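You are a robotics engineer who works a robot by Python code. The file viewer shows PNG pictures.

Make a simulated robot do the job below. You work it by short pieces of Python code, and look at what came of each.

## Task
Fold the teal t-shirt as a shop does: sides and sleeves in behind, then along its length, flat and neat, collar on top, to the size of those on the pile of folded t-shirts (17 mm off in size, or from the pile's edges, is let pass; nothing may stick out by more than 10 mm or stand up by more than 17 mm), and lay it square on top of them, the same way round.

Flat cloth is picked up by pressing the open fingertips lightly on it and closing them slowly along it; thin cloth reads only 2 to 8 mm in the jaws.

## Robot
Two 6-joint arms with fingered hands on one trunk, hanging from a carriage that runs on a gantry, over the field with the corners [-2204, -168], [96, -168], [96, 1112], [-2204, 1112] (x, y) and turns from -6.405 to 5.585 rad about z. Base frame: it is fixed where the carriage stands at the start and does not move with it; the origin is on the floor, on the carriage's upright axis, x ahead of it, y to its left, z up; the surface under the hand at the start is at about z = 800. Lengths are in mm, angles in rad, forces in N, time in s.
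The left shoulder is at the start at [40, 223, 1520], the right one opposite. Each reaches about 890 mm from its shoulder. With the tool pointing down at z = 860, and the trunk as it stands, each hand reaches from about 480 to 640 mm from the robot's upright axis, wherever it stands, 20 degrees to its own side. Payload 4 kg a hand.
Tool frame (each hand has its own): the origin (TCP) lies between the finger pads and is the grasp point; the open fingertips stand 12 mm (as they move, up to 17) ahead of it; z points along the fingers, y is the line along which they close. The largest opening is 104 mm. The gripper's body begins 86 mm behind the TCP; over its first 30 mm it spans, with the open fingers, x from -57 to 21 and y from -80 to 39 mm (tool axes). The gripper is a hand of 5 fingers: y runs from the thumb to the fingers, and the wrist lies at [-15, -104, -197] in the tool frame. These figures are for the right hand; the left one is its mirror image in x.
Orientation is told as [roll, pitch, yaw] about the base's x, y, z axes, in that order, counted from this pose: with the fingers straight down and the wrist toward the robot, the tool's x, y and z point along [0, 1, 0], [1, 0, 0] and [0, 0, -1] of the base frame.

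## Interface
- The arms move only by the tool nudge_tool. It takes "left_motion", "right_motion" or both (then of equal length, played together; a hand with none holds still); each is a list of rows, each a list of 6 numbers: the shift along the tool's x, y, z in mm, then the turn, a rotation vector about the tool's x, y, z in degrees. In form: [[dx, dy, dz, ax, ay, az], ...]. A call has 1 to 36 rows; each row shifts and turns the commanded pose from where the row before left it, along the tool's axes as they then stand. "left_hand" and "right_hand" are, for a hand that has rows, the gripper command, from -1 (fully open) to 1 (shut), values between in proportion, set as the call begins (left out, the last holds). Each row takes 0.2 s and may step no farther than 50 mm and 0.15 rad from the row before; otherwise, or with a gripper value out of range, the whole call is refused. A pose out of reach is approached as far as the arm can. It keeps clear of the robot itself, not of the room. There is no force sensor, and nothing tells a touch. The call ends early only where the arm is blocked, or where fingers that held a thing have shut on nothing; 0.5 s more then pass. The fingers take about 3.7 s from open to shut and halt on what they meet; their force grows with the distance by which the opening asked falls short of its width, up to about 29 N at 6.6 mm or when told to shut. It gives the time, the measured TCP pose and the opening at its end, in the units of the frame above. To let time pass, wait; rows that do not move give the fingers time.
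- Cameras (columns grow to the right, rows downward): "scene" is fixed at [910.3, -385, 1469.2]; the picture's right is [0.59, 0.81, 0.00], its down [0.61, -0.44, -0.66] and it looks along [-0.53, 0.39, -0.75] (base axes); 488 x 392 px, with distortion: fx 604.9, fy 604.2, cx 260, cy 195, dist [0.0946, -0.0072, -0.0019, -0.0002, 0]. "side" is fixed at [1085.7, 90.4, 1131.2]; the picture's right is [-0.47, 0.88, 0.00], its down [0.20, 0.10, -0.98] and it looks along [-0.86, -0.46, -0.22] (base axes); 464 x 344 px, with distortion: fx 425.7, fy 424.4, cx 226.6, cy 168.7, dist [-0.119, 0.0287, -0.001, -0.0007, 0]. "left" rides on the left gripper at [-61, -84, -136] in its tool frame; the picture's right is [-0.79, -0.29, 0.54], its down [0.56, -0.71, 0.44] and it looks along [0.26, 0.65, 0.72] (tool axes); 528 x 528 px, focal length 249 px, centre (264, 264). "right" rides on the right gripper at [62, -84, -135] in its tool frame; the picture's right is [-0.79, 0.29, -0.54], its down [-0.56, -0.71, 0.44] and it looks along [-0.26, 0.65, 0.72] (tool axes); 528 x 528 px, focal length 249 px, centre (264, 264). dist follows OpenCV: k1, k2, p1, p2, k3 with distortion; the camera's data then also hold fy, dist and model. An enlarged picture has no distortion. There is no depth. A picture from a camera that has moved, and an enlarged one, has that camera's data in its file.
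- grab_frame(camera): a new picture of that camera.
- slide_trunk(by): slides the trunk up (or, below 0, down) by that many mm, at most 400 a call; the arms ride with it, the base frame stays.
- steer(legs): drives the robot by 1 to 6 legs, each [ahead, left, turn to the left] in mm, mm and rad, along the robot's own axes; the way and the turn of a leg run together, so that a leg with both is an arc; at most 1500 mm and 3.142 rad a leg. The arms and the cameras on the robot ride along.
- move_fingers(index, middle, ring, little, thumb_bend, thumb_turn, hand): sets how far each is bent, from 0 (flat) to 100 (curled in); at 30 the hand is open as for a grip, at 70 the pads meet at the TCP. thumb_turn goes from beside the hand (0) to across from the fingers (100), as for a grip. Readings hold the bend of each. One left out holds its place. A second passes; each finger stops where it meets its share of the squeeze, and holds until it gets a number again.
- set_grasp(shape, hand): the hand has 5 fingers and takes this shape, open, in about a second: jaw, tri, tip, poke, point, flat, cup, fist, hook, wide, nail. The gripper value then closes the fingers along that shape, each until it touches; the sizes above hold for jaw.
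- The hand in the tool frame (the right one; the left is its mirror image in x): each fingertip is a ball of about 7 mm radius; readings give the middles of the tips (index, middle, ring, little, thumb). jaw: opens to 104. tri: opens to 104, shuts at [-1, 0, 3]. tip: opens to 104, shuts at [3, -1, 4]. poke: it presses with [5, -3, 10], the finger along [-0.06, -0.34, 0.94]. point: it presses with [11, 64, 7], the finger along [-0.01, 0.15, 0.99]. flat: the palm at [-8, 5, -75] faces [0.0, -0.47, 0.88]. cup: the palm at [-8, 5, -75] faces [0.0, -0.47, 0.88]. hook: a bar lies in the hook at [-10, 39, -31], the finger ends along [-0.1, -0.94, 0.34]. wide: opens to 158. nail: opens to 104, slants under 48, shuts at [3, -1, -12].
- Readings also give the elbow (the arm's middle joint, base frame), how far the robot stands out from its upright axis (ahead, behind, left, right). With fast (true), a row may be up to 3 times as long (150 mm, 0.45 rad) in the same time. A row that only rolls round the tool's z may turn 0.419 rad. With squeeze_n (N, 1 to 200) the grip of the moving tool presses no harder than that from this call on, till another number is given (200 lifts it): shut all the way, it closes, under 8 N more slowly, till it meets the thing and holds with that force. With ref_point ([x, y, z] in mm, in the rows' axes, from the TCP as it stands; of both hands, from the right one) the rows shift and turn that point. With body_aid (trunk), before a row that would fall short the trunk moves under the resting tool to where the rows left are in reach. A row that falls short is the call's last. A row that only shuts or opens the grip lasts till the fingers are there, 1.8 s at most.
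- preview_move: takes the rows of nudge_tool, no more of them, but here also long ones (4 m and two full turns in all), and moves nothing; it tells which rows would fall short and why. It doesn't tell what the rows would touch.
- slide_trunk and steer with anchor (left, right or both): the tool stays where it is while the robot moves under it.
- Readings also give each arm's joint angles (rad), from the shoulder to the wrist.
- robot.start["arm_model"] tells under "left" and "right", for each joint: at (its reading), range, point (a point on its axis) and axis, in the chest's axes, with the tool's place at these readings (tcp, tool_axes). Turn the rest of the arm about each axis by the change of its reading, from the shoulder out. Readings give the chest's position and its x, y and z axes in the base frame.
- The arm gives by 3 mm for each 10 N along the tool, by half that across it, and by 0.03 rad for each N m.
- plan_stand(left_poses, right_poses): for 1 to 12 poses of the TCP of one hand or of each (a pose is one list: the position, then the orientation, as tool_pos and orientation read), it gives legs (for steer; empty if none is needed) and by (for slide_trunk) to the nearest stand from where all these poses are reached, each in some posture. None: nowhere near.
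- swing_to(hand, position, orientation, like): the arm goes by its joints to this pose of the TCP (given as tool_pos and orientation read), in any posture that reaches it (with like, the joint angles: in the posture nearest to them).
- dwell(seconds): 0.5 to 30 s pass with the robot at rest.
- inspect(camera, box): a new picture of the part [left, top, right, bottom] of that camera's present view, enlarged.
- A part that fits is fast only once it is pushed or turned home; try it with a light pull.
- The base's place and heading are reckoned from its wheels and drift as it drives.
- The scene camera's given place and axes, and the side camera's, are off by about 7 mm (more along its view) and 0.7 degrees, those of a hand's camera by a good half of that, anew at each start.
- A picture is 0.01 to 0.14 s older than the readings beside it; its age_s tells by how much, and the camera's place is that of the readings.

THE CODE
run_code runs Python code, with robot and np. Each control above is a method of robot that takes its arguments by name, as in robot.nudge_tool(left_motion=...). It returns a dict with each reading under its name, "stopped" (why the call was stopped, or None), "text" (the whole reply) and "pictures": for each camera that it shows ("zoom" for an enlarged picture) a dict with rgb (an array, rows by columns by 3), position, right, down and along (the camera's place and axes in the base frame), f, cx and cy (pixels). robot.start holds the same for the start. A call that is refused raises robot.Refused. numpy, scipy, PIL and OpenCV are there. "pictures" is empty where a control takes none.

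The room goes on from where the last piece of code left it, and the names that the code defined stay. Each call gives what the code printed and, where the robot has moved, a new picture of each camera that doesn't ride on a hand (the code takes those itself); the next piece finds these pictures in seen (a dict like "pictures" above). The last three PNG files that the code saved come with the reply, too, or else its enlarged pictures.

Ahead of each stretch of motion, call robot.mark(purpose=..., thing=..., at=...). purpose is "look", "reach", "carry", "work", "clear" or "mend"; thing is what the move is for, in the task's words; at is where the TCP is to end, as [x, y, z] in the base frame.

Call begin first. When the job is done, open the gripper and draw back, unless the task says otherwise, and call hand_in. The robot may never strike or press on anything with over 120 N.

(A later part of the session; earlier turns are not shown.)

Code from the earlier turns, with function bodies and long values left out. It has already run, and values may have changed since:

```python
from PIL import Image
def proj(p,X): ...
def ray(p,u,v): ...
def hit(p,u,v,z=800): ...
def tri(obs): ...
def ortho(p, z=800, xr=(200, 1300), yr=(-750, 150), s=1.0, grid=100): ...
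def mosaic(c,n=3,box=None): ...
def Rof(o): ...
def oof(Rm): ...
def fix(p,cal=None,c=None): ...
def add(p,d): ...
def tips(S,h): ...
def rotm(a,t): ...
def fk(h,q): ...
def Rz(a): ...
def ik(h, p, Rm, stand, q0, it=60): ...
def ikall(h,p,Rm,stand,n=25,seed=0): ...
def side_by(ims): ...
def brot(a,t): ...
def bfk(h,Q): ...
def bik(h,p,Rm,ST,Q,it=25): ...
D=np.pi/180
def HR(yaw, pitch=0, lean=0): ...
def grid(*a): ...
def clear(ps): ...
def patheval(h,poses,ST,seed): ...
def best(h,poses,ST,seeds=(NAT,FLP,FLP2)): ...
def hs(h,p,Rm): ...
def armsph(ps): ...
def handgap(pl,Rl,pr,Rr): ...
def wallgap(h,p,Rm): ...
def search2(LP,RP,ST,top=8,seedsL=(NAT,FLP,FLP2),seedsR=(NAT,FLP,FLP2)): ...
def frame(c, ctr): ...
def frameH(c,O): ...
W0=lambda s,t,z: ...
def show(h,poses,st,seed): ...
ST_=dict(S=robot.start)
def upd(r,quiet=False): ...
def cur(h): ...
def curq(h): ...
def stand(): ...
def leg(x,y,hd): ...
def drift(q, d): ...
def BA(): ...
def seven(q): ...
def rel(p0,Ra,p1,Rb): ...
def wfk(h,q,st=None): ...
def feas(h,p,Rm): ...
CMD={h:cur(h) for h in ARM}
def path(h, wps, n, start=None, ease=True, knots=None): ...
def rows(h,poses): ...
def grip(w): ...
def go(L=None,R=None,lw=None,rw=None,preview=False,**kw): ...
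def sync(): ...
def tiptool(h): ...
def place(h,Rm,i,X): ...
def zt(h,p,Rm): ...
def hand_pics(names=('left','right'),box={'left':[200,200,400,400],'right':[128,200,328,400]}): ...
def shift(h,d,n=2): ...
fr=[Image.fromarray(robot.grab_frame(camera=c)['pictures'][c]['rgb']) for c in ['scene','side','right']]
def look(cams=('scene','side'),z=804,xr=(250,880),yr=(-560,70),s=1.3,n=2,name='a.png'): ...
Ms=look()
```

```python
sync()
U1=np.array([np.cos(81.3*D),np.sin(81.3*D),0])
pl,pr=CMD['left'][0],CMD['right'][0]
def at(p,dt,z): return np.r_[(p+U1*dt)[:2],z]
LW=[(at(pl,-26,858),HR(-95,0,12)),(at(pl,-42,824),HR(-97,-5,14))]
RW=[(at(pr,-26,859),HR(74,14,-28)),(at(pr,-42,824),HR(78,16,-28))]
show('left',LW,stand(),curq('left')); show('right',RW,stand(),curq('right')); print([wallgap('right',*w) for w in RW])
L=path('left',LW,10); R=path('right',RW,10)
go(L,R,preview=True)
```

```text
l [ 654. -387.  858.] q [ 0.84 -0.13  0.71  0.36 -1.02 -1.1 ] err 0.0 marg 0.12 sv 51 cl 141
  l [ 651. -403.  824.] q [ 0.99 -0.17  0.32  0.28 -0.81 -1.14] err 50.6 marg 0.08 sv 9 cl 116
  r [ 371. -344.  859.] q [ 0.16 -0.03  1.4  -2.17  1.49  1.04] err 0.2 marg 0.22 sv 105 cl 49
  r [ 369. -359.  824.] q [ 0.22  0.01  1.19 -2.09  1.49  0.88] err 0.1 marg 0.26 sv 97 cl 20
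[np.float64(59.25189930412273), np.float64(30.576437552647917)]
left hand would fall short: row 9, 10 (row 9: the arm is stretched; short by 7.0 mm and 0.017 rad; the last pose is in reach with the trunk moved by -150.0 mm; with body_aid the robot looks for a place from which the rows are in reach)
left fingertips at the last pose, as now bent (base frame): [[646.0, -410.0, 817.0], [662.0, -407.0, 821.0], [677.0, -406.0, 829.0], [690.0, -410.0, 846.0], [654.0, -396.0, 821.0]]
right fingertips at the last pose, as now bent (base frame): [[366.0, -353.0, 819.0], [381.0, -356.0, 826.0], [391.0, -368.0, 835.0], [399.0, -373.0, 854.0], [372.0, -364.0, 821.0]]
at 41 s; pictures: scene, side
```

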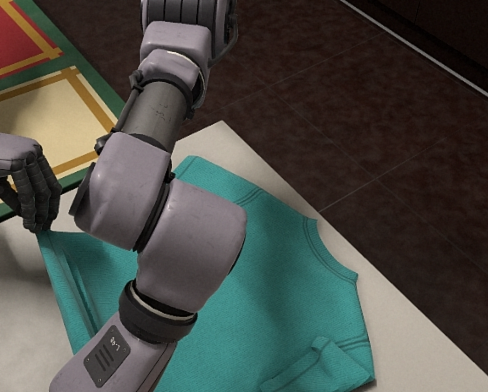

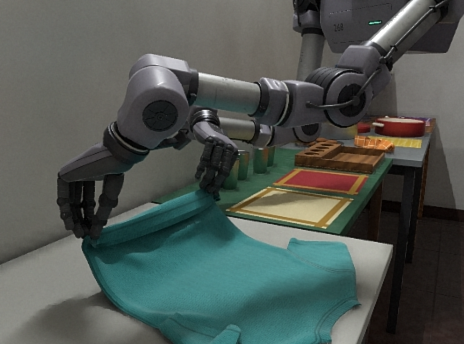

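```python
robot.mark(purpose='work',thing='lay the hem of the teal t-shirt down',at=at(pl,-40,826).tolist())
r=upd(robot.slide_trunk(by=-35)); sync()
LW=[(at(pl,-26,845),HR(-94,0,12)),(at(pl,-40,826),HR(-95,-4,13))]
RW=[(at(pr,-26,846),HR(71,12,-28)),(at(pr,-40,826),HR(73,13,-28))]
show('left',LW,stand(),curq('left')); show('right',RW,stand(),curq('right')); print([wallgap('right',*w) for w in RW])
L=path('left',LW,7); R=path('right',RW,7)
t=robot.preview_move(left_motion=rows('left',L),right_motion=rows('right',R))['text']; print(t[:300])
if t.startswith('every'):
    r=go(L,R)
    side_by(hand_pics()).save('a.png')
    robot.mark(purpose='clear',thing='hem of the teal t-shirt',at=CMD['left'][0].tolist())
    r=go(shift('left',[0,0,3],8),shift('right',[0,0,3],8),45,45)
    side_by(hand_pics()).save('b.png')
```

```text
t 42.0 stopped None base [18.9, -60.7, -0.658] chest [19.6, -57.5, 1289.4] hd -37.71
  left [657.7, -361.2, 863.7] [ 10.2  -3.  -91.9] w 0.0 q [ 0.73 -0.09  1.03  0.39 -1.2  -1.  ]
  right [375.0, -317.7, 866.2] [-27.7 -11.1  70. ] w 0.0 q [ 0.1  -0.12  1.63 -2.33  1.54  1.2 ]
  l [ 654. -387.  845.] q [ 0.81 -0.14  0.82  0.32 -1.1  -1.05] err 0.1 marg 0.11 sv 64 cl 128
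  l [ 652. -401.  826.] q [ 0.92 -0.17  0.55  0.26 -0.97 -1.07] err 0.0 marg 0.08 sv 35 cl 113
  r [ 371. -344.  846.] q [ 0.14 -0.05  1.52 -2.23  1.5   1.14] err 0.0 marg 0.20 sv 107 cl 60
  r [ 369. -357.  826.] q [ 0.17 -0.01  1.41 -2.17  1.49  1.05] err 0.0 marg 0.24 sv 105 cl 40
[np.float64(70.53424925874134), np.float64(49.98829103532205)]
every row is in reach
left fingertips at the last pose, as now bent (base frame): [[646.0, -408.0, 819.0], [662.0, -405.0, 822.0], [677.0, -403.0, 830.0], [690.0, -406.0, 847.0], [654.0, -394.0, 822.0]]
right fingertips at the last pose, as now bent (base frame): [[367.0, -352.0, 820.0], [381.0, -35
t 43.9 stopped None base [19.0, -60.7, -0.658] chest [19.4, -57.4, 1289.5] hd -37.71
  left [651.0, -400.0, 825.2] [ 13.1   3.7 -94.9] w 0.0 q [ 0.91 -0.17  0.57  0.26 -0.97 -1.07]
  right [368.5, -357.8, 825.2] [-28.1 -12.8  72.9] w 0.0 q [ 0.17 -0.01  1.41 -2.17  1.48  1.05]
   left meas-cmd [-0.5  0.7 -0.8] [-0.3 -0.1  0.1] tips [[646.1, -408.1, 818.9], [661.8, -404.2, 822.7], [676.4, -402.5, 829.9], [653.9, -393.9, 822.1]]
   right meas-cmd [-0.3 -0.5 -0.8] [-0.2 -0.  -0.1] tips [[366.0, -352.2, 819.8], [380.3, -356.4, 826.2], [390.3, -368.3, 835.6], [370.9, -363.7, 822.1]]
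t 46.4 stopped None base [18.9, -60.7, -0.658] chest [19.5, -57.4, 1289.5] hd -37.71
  left [651.5, -400.8, 827.8] [ 12.7   4.  -95. ] w 45.8 q [ 0.92 -0.17  0.56  0.26 -0.98 -1.06]
  right [368.4, -357.5, 828.3] [-28.1 -12.8  72.9] w 45.4 q [ 0.17 -0.01  1.42 -2.17  1.49  1.06]
   left meas-cmd [-0.  -0.1 -1.2] [0.  0.3 0. ] tips [[641.6, -430.2, 820.0], [659.4, -431.5, 824.3], [677.4, -433.4, 832.0], [654.6, -370.0, 827.3]]
   right meas-cmd [-0.4 -0.2 -0.7] [-0.2 -0.  -0.1] tips [[372.4, -326.7, 827.9], [386.6, -332.9, 836.0], [399.5, -339.3, 847.8], [361.0, -386.5, 819.5]]
at 46 s; pictures: scene, side, a.png, b.png
```

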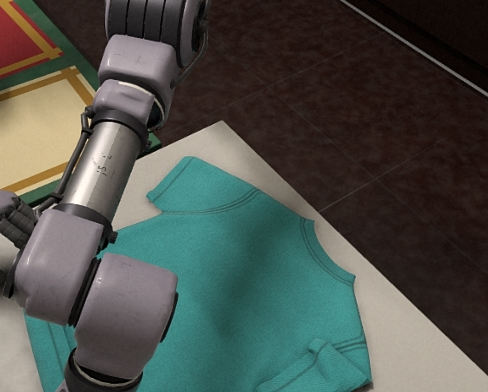

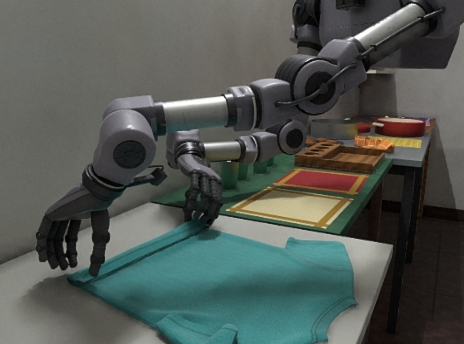

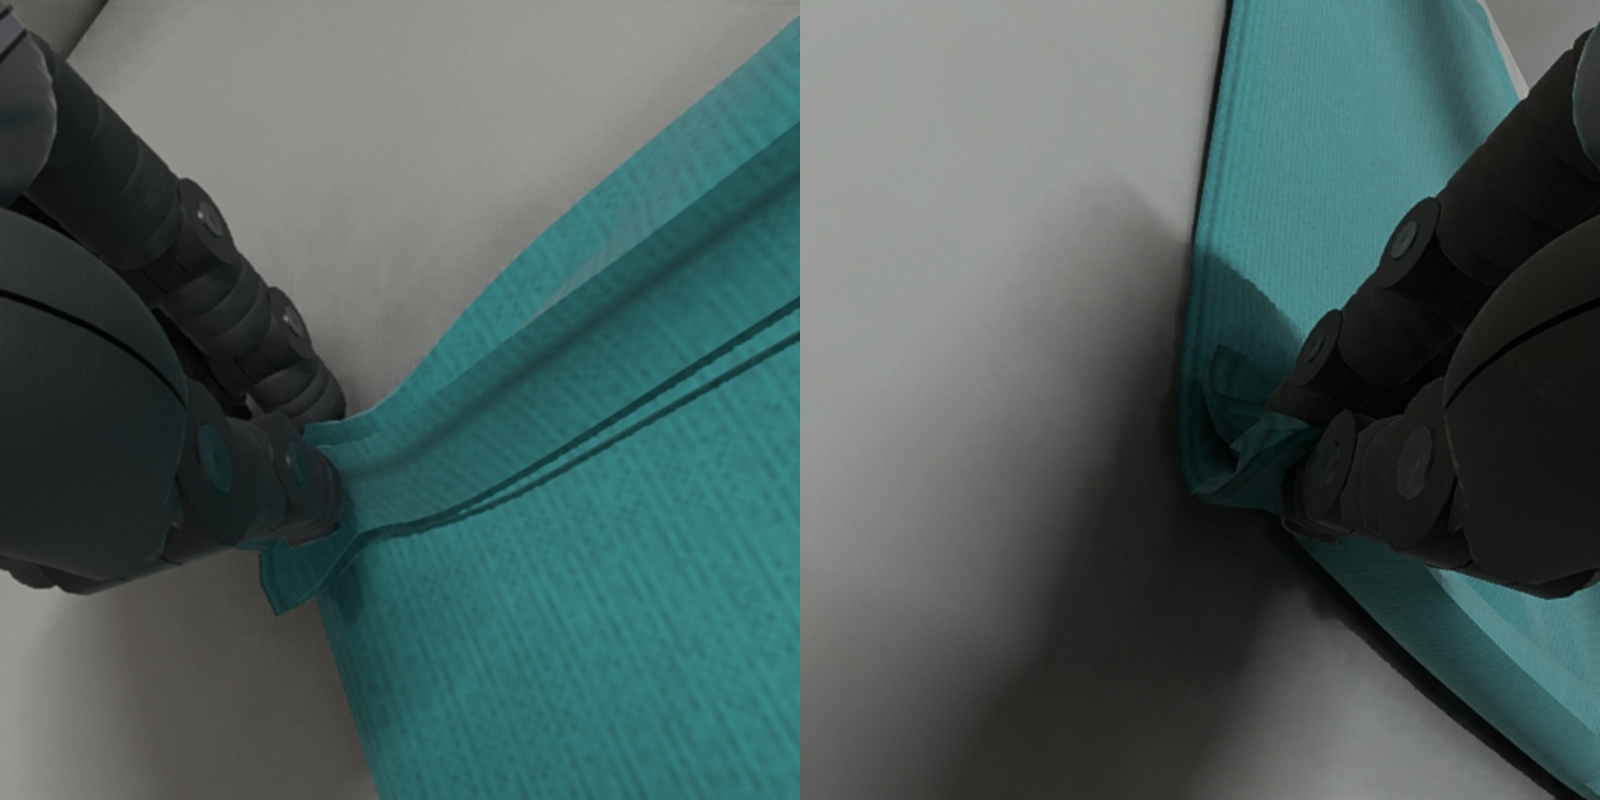

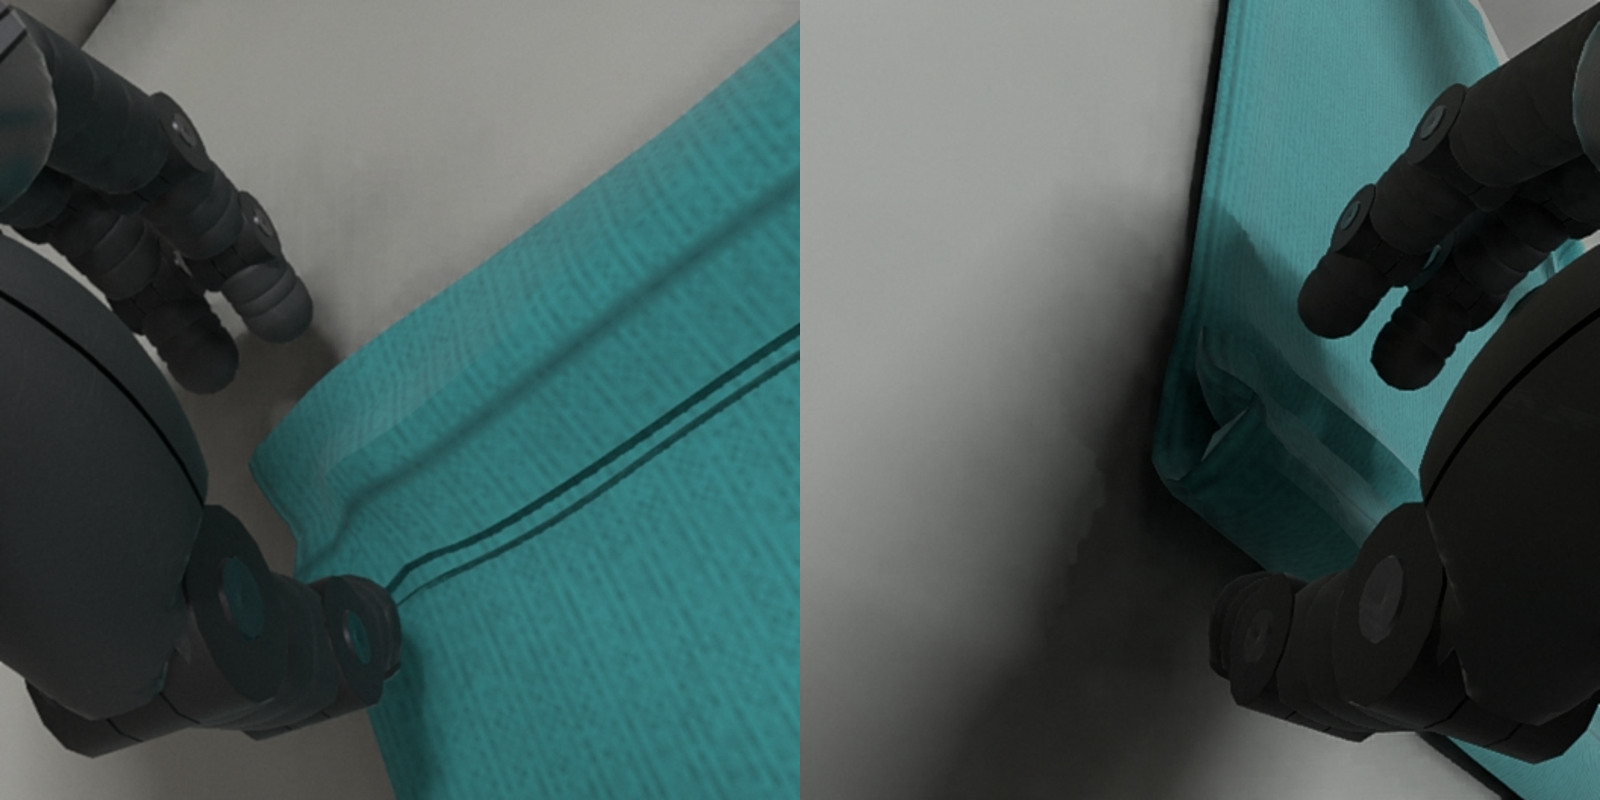

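```python
def zoom(c,box,size=None):
    p=robot.inspect(camera=c,box=box)['pictures']['zoom']; p['cam']=c; return p
def im(p,k=2): return Image.fromarray(p['rgb']).resize((int(p['rgb'].shape[1]*k),int(p['rgb'].shape[0]*k)),Image.BICUBIC)
z1=zoom('side',[50,230,150,305]); z2=zoom('side',[140,190,240,265])
side_by([im(z1),im(z2)]).save('a.png')
Ms=look(('left','right'),z=809,xr=(300,760),yr=(-470,-250),s=3,n=3,name='b.png')
z3=zoom('side',[140,280,290,344]); z4=zoom('scene',[240,300,400,392])
side_by([im(z3),im(z4)]).save('c.png')
```

```text
at 46 s; pictures: a.png, b.png, c.png
```

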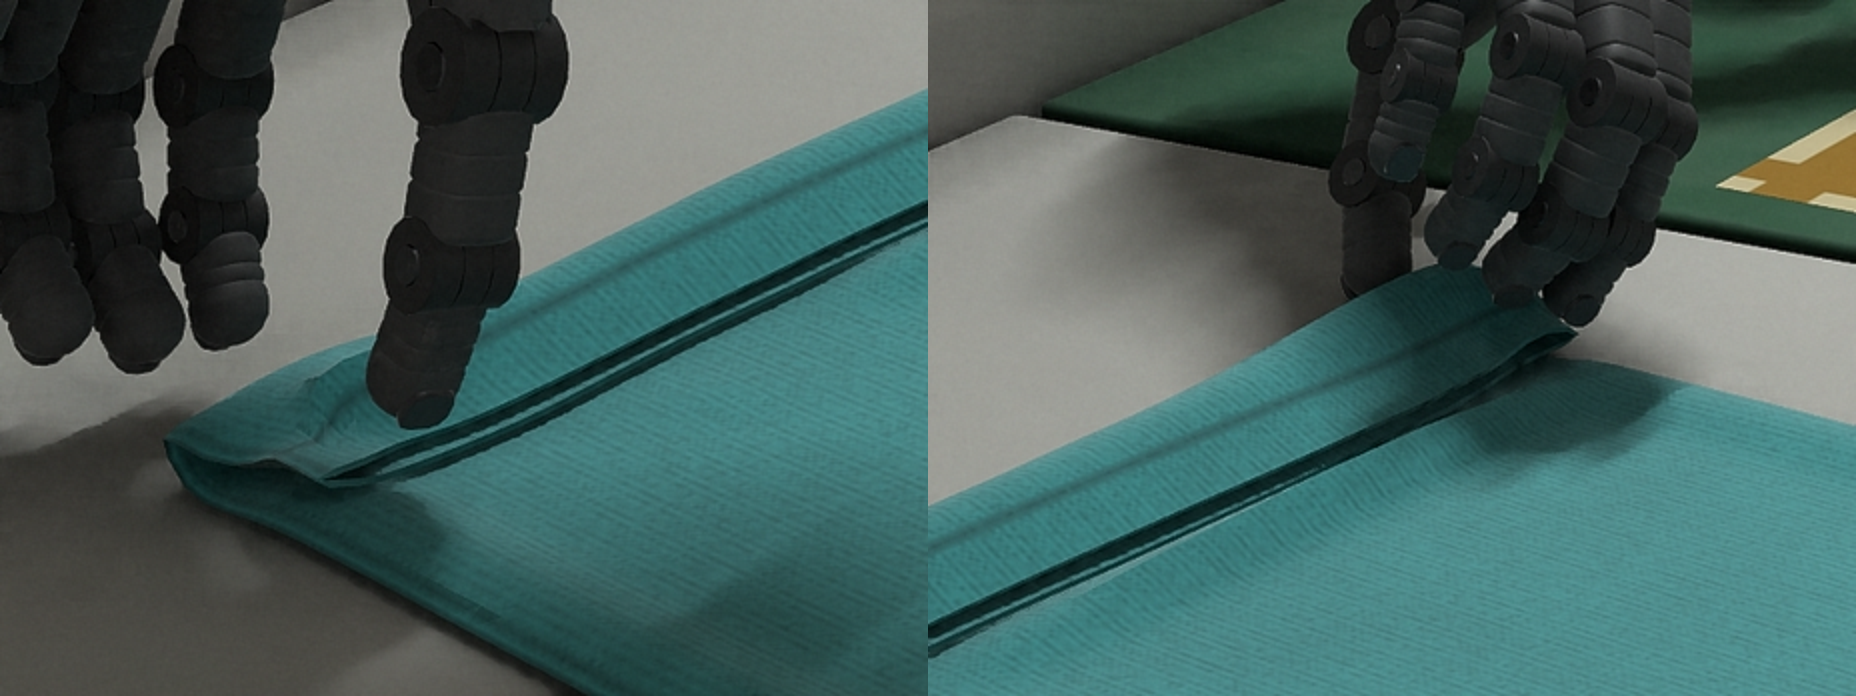

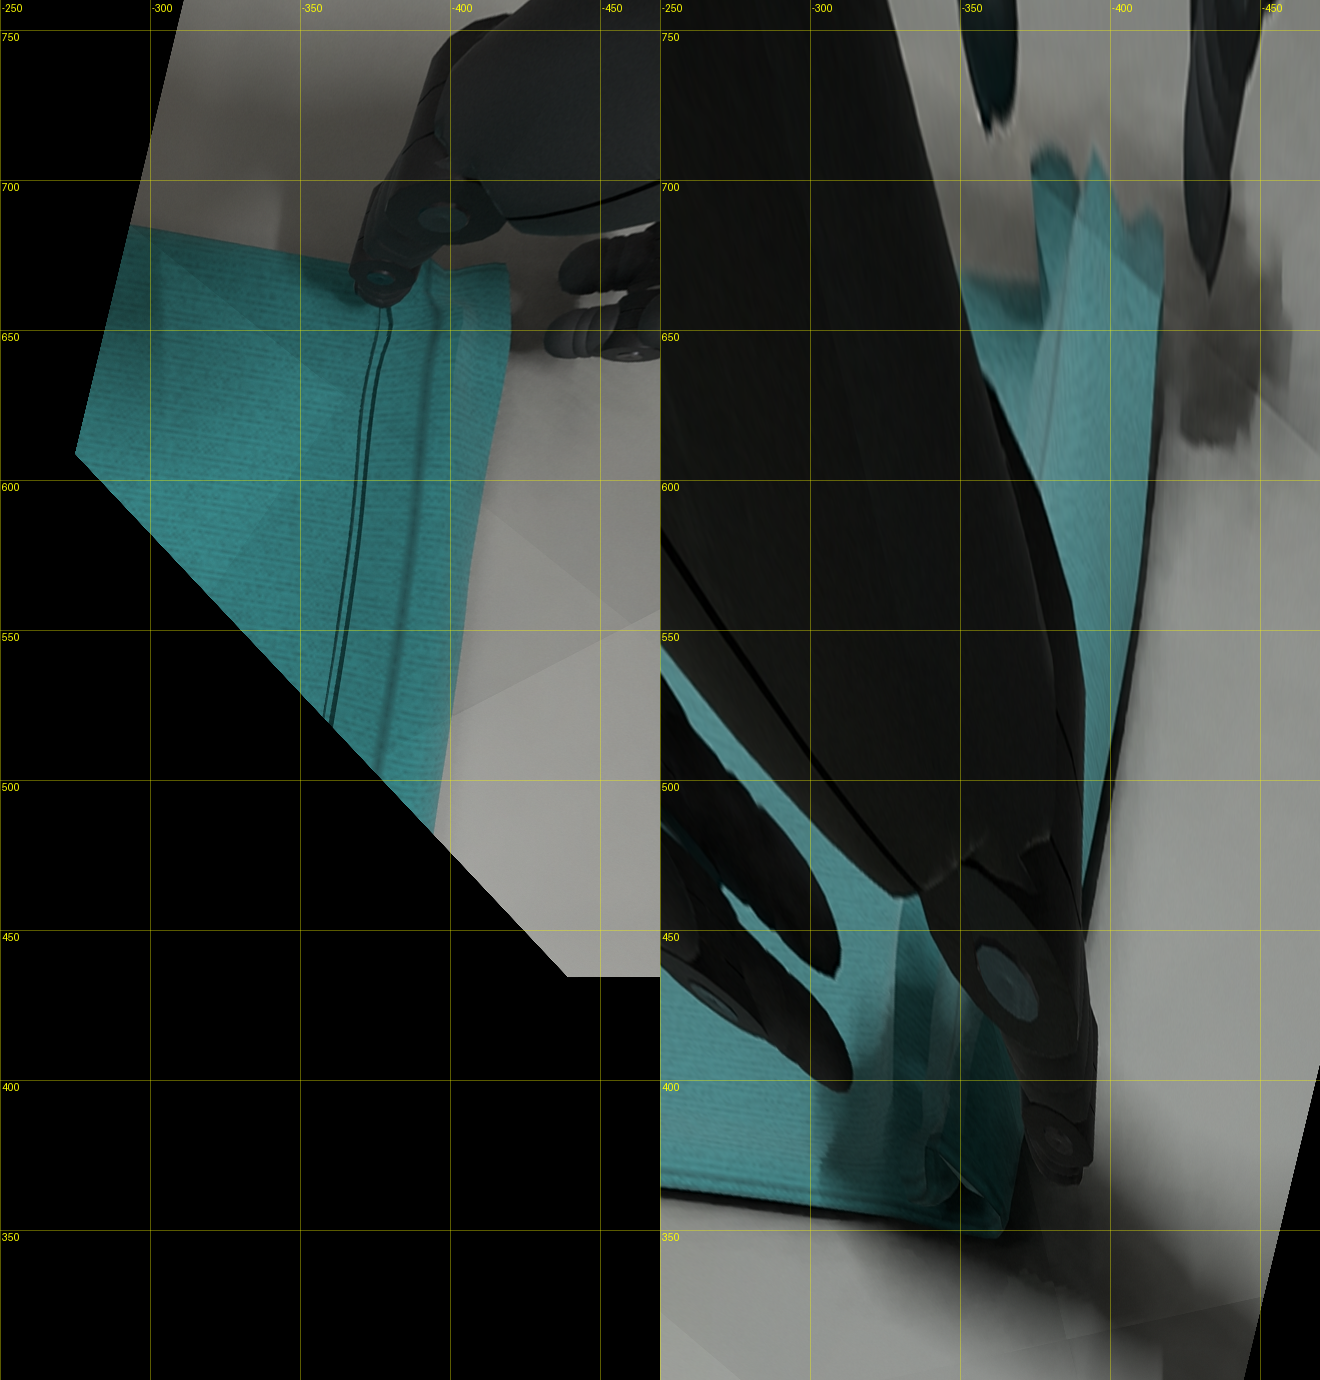

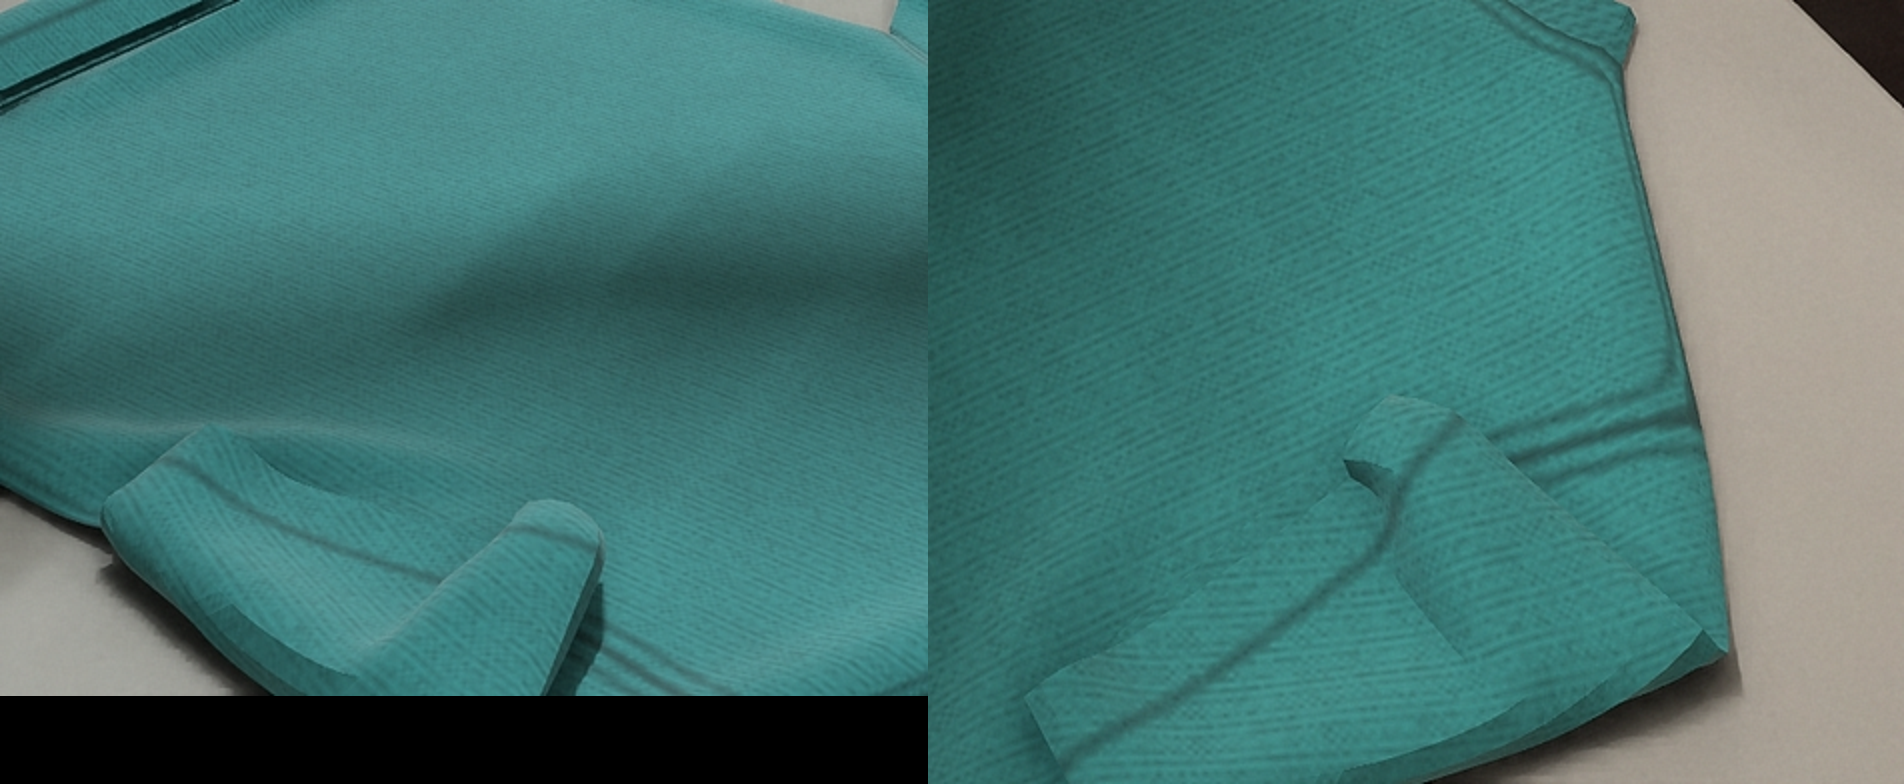

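```python
sync()
tl=tips(ST_['S'],'left')[4]; tr=tips(ST_['S'],'right')[0]
def tipwp(h,i,X,Rm): return (place(h,Rm,i,X),Rm)
LW=[tipwp('left',4,at(tl,13,823),HR(-95,4,13)),tipwp('left',4,at(tl,11,813.5),HR(-95,10,13)),tipwp('left',4,at(tl,-10,813.5),HR(-95,12,13)),tipwp('left',4,at(tl,-40,816),HR(-95,16,13)),tipwp('left',4,at(tl,-76,816),HR(-95,20,13))]
RW=[tipwp('right',0,at(tr,13,824),HR(72,5,-28)),tipwp('right',0,at(tr,11,813.5),HR(72,0,-28)),tipwp('right',0,at(tr,-10,813.5),HR(72,-2,-28)),tipwp('right',0,at(tr,-40,816),HR(72,-4,-28)),tipwp('right',0,at(tr,-76,816),HR(72,-6,-28))]
show('left',LW,stand(),curq('left')); show('right',RW,stand(),curq('right')); print([round(wallgap('right',*w)) for w in RW],[round(wallgap('left',*w)) for w in LW])
kn=[0,.17,.32,.5,.73,1]
L=path('left',LW,18,knots=kn); R=path('right',RW,18,knots=kn)
print([zt('left',*w)[:,2].min() for w in L]);print([zt('right',*w)[:,2].min() for w in R])
def okp(L=None,R=None):
    a={}
    if L: a['left_motion']=rows('left',L)
    if R: a['right_motion']=rows('right',R)
    t=robot.preview_move(**a)['text']; 
    if not t.startswith('every'): print(t[:700])
    return t.startswith('every')
if okp(L,R):
    robot.mark(purpose='mend',thing='turned-over hem of the teal t-shirt',at=L[-1][0].tolist())
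    r=go(L,R)
    z1=zoom('side',[10,180,250,344]); im(z1).save('b.png')
    side_by(hand_pics()).save('a.png')
```

```text
l [ 653. -388.  828.] q [ 0.78 -0.12  0.82  0.42 -1.03 -1.13] err 0.0 marg 0.13 sv 63 cl 105
  l [ 653. -389.  821.] q [ 0.74 -0.09  0.85  0.56 -0.98 -1.19] err 0.0 marg 0.16 sv 63 cl 90
  l [ 650. -409.  823.] q [ 0.78 -0.1   0.77  0.59 -0.92 -1.22] err 0.0 marg 0.15 sv 54 cl 87
  l [ 646. -438.  827.] q [ 0.84 -0.12  0.64  0.69 -0.83 -1.29] err 0.1 marg 0.13 sv 38 cl 84
  l [ 640. -473.  829.] q [ 1.07 -0.13  0.2   0.96 -0.63 -1.56] err 6.4 marg 0.12 sv 12 cl 81
  r [ 370. -344.  829.] q [ 0.13 -0.08  1.54 -2.37  1.5   1.1 ] err 0.1 marg 0.17 sv 107 cl 63
  r [ 370. -346.  821.] q [ 0.11 -0.1   1.57 -2.48  1.5   1.08] err 0.0 marg 0.15 sv 107 cl 64
  r [ 367. -366.  822.] q [ 0.14 -0.07  1.57 -2.47  1.51  1.08] err 0.0 marg 0.18 sv 107 cl 67
  r [ 362. -396.  825.] q [ 0.18 -0.01  1.55 -2.45  1.52  1.08] err 0.0 marg 0.24 sv 108 cl 52
  r [ 357. -431.  826.] q [ 0.22  0.06  1.5  -2.42  1.52  1.07] err 0.0 marg 0.31 sv 109 cl 23
[87, 100, 85, 62, 33] [131, 135, 117, 92, 60]
[np.float64(820.9), np.float64(821.9), np.float64(823.1), np.float64(822.7), np.float64(818.9), np.float64(814.2), np.float64(813.3), np.float64(813.3), np.float64(813.5), np.float64(814.0), np.float64(815.0), np.float64(815.8), np.float64(816.1), np.float64(816.3), np.float64(816.3), np.float64(816.3), np.float64(816.2), np.float64(816.0)]
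[np.float64(820.5), np.float64(821.6), np.float64(822.8), np.float64(823.8), np.float64(819.4), np.float64(814.2), np.float64(813.3), np.float64(813.3), np.float64(813.5), np.float64(814.1), np.float64(815.1), np.float64(815.9), np.float64(816.1), np.float64(816.2), np.float64(816.2), np.float64(816.2), np.float64(816.1), np.float64(816.0)]
left hand would fall short: row 18 (row 18: the arm is stretched; short by 6.0 mm and 0.017 rad; the last pose is in reach with the trunk moved by -150.0 mm; with body_aid the robot looks for a place from which the rows are in reach)
left fingertips at the last pose, as now bent (base frame): [[631.0, -502.0, 835.0], [649.0, -502.0, 839.0], [666.0, -501.0, 846.0], [683.0, -497.0, 862.0], [644.0, -445.0, 816.0]]
right fingertips at the last pose, as now bent (base frame): [[361.0, -401.0, 816.0], [377.0, -405.0, 824.0], [391.0, -408.0, 836.0], [404.0, -410.0, 856.0], [349.0, -460.0, 827.0]]
at 46 s; pictures: scene, side
```

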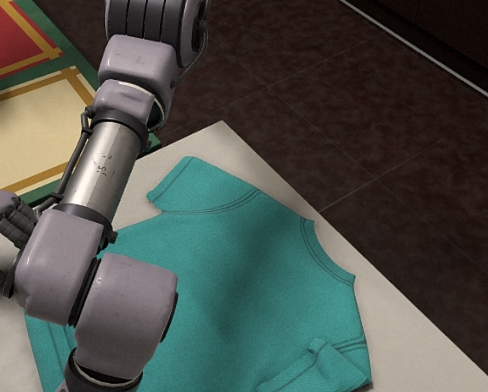

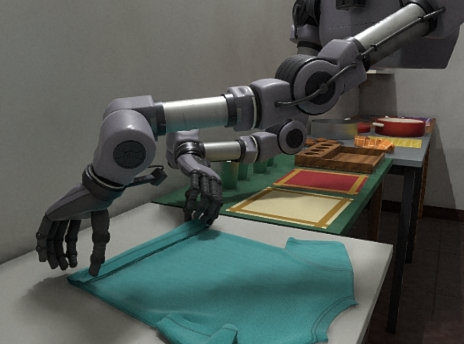

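```python
LW=[tipwp('left',4,at(tl,13,823),HR(-95,4,13)),tipwp('left',4,at(tl,11,813.5),HR(-95,11,14)),tipwp('left',4,at(tl,-10,813.5),HR(-95,16,16)),tipwp('left',4,at(tl,-40,816),HR(-95,22,18)),tipwp('left',4,at(tl,-72,817),HR(-95,28,20))]
RW[-1]=tipwp('right',0,at(tr,-72,817),HR(72,-6,-28))
show('left',LW,stand(),curq('left'))
L=path('left',LW,18,knots=kn); R=path('right',RW,18,knots=kn)
if okp(L,R):
    robot.mark(purpose='mend',thing='turned-over hem of the teal t-shirt',at=L[-1][0].tolist())
    r=go(L,R)
    z1=zoom('side',[10,180,250,344]); im(z1).save('b.png')
    side_by(hand_pics()).save('a.png')
```

```text
l [ 653. -388.  828.] q [ 0.78 -0.12  0.82  0.42 -1.03 -1.13] err 0.0 marg 0.13 sv 63 cl 105
  l [ 653. -389.  822.] q [ 0.71 -0.09  0.89  0.57 -0.97 -1.2 ] err 0.1 marg 0.16 sv 66 cl 88
  l [ 650. -409.  825.] q [ 0.7  -0.1   0.88  0.64 -0.88 -1.26] err 0.0 marg 0.15 sv 63 cl 81
  l [ 645. -437.  830.] q [ 0.72 -0.11  0.83  0.76 -0.78 -1.35] err 0.1 marg 0.14 sv 54 cl 73
  l [ 641. -467.  834.] q [ 0.76 -0.13  0.72  0.94 -0.66 -1.51] err 0.0 marg 0.12 sv 38 cl 62
t 50.5 stopped None base [18.9, -60.7, -0.658] chest [19.5, -57.4, 1289.5] hd -37.71
  left [640.6, -467.0, 834.3] [ 20.  -27.8 -95.1] w 45.8 q [ 0.76 -0.13  0.73  0.93 -0.66 -1.51]
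  right [358.0, -426.2, 827.3] [-27.7   5.4  72.2] w 45.4 q [ 0.22  0.05  1.5  -2.42  1.52  1.08]
   left meas-cmd [-0.1  0.   0.5] [ 0.2 -0.  -0.1] tips [[631.4, -496.4, 842.8], [648.8, -494.5, 848.3], [666.1, -491.2, 857.0], [643.7, -441.1, 817.6]]
   right meas-cmd [0.4 0.7 0. ] [0.7 0.1 0.2] tips [[361.8, -397.0, 817.4], [376.8, -400.9, 825.5], [390.9, -403.9, 837.4], [349.9, -456.3, 828.3]]
at 51 s; pictures: scene, side, b.png, a.png
```

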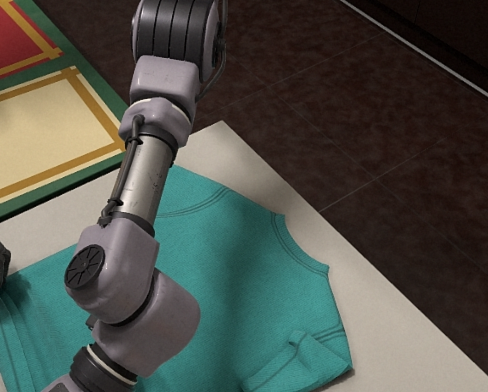

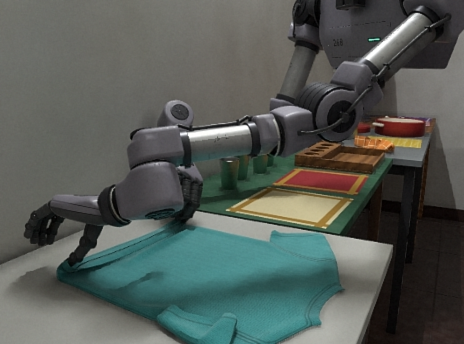

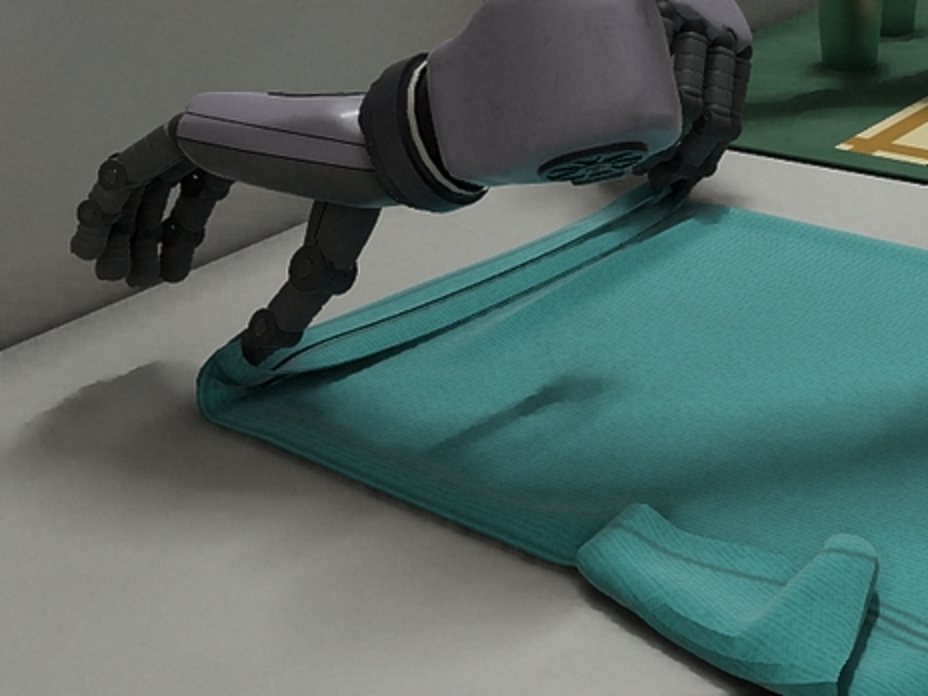

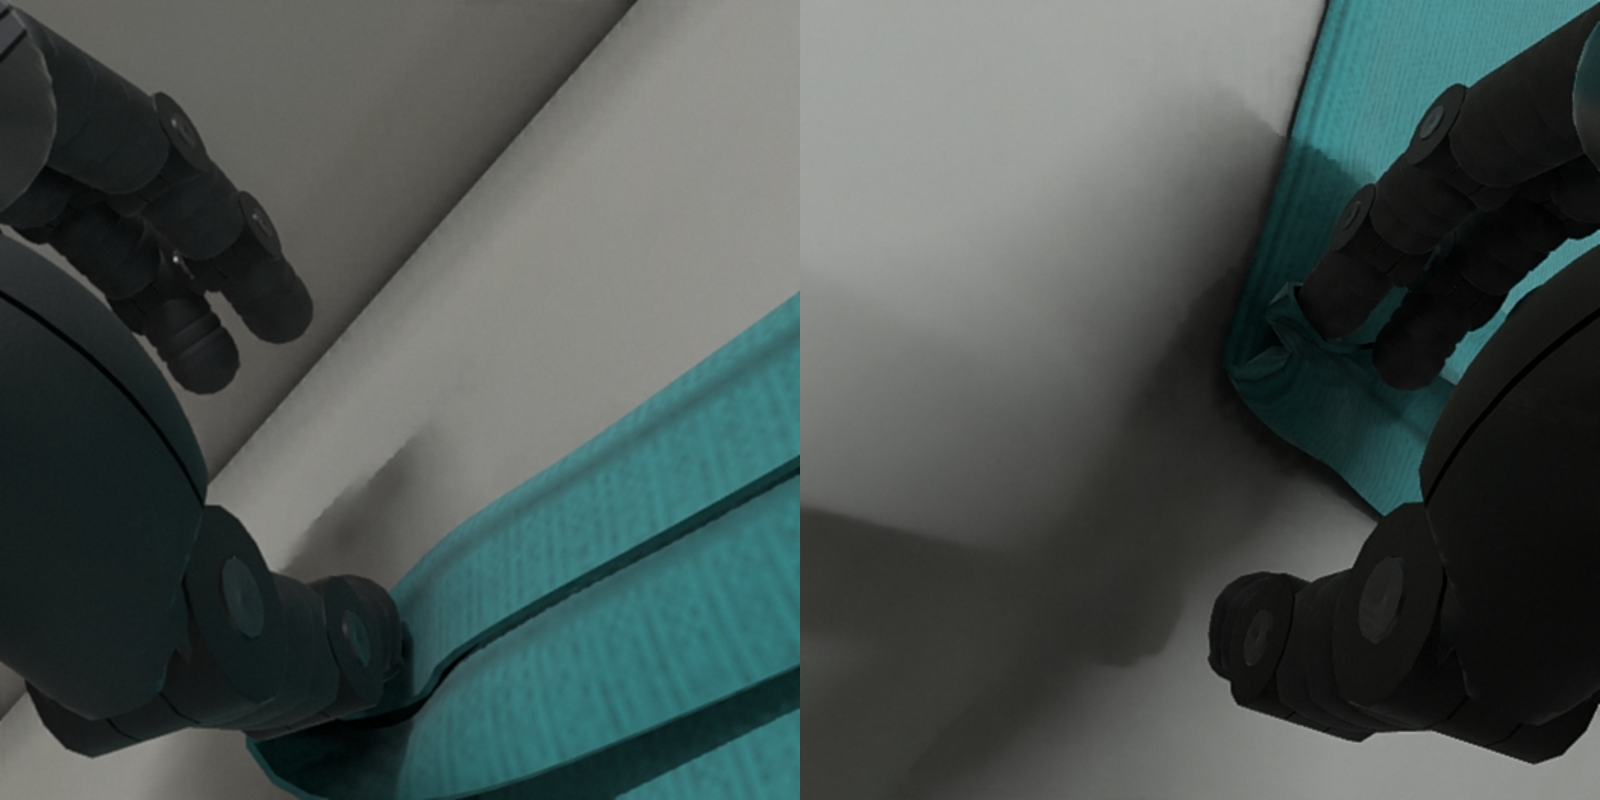

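```python
Ms=look(('scene','side'),name='a.png')
z1=zoom('side',[40,235,130,300]); z2=zoom('side',[130,190,230,265])
side_by([im(z1),im(z2)]).save('b.png')
z1=zoom('left',[270,290,470,490]); z2=zoom('right',[205,240,305,340])
side_by([im(z1,1.7),im(z2,1.7)]).save('c.png')
```

```text
at 51 s; pictures: a.png, b.png, c.png
```

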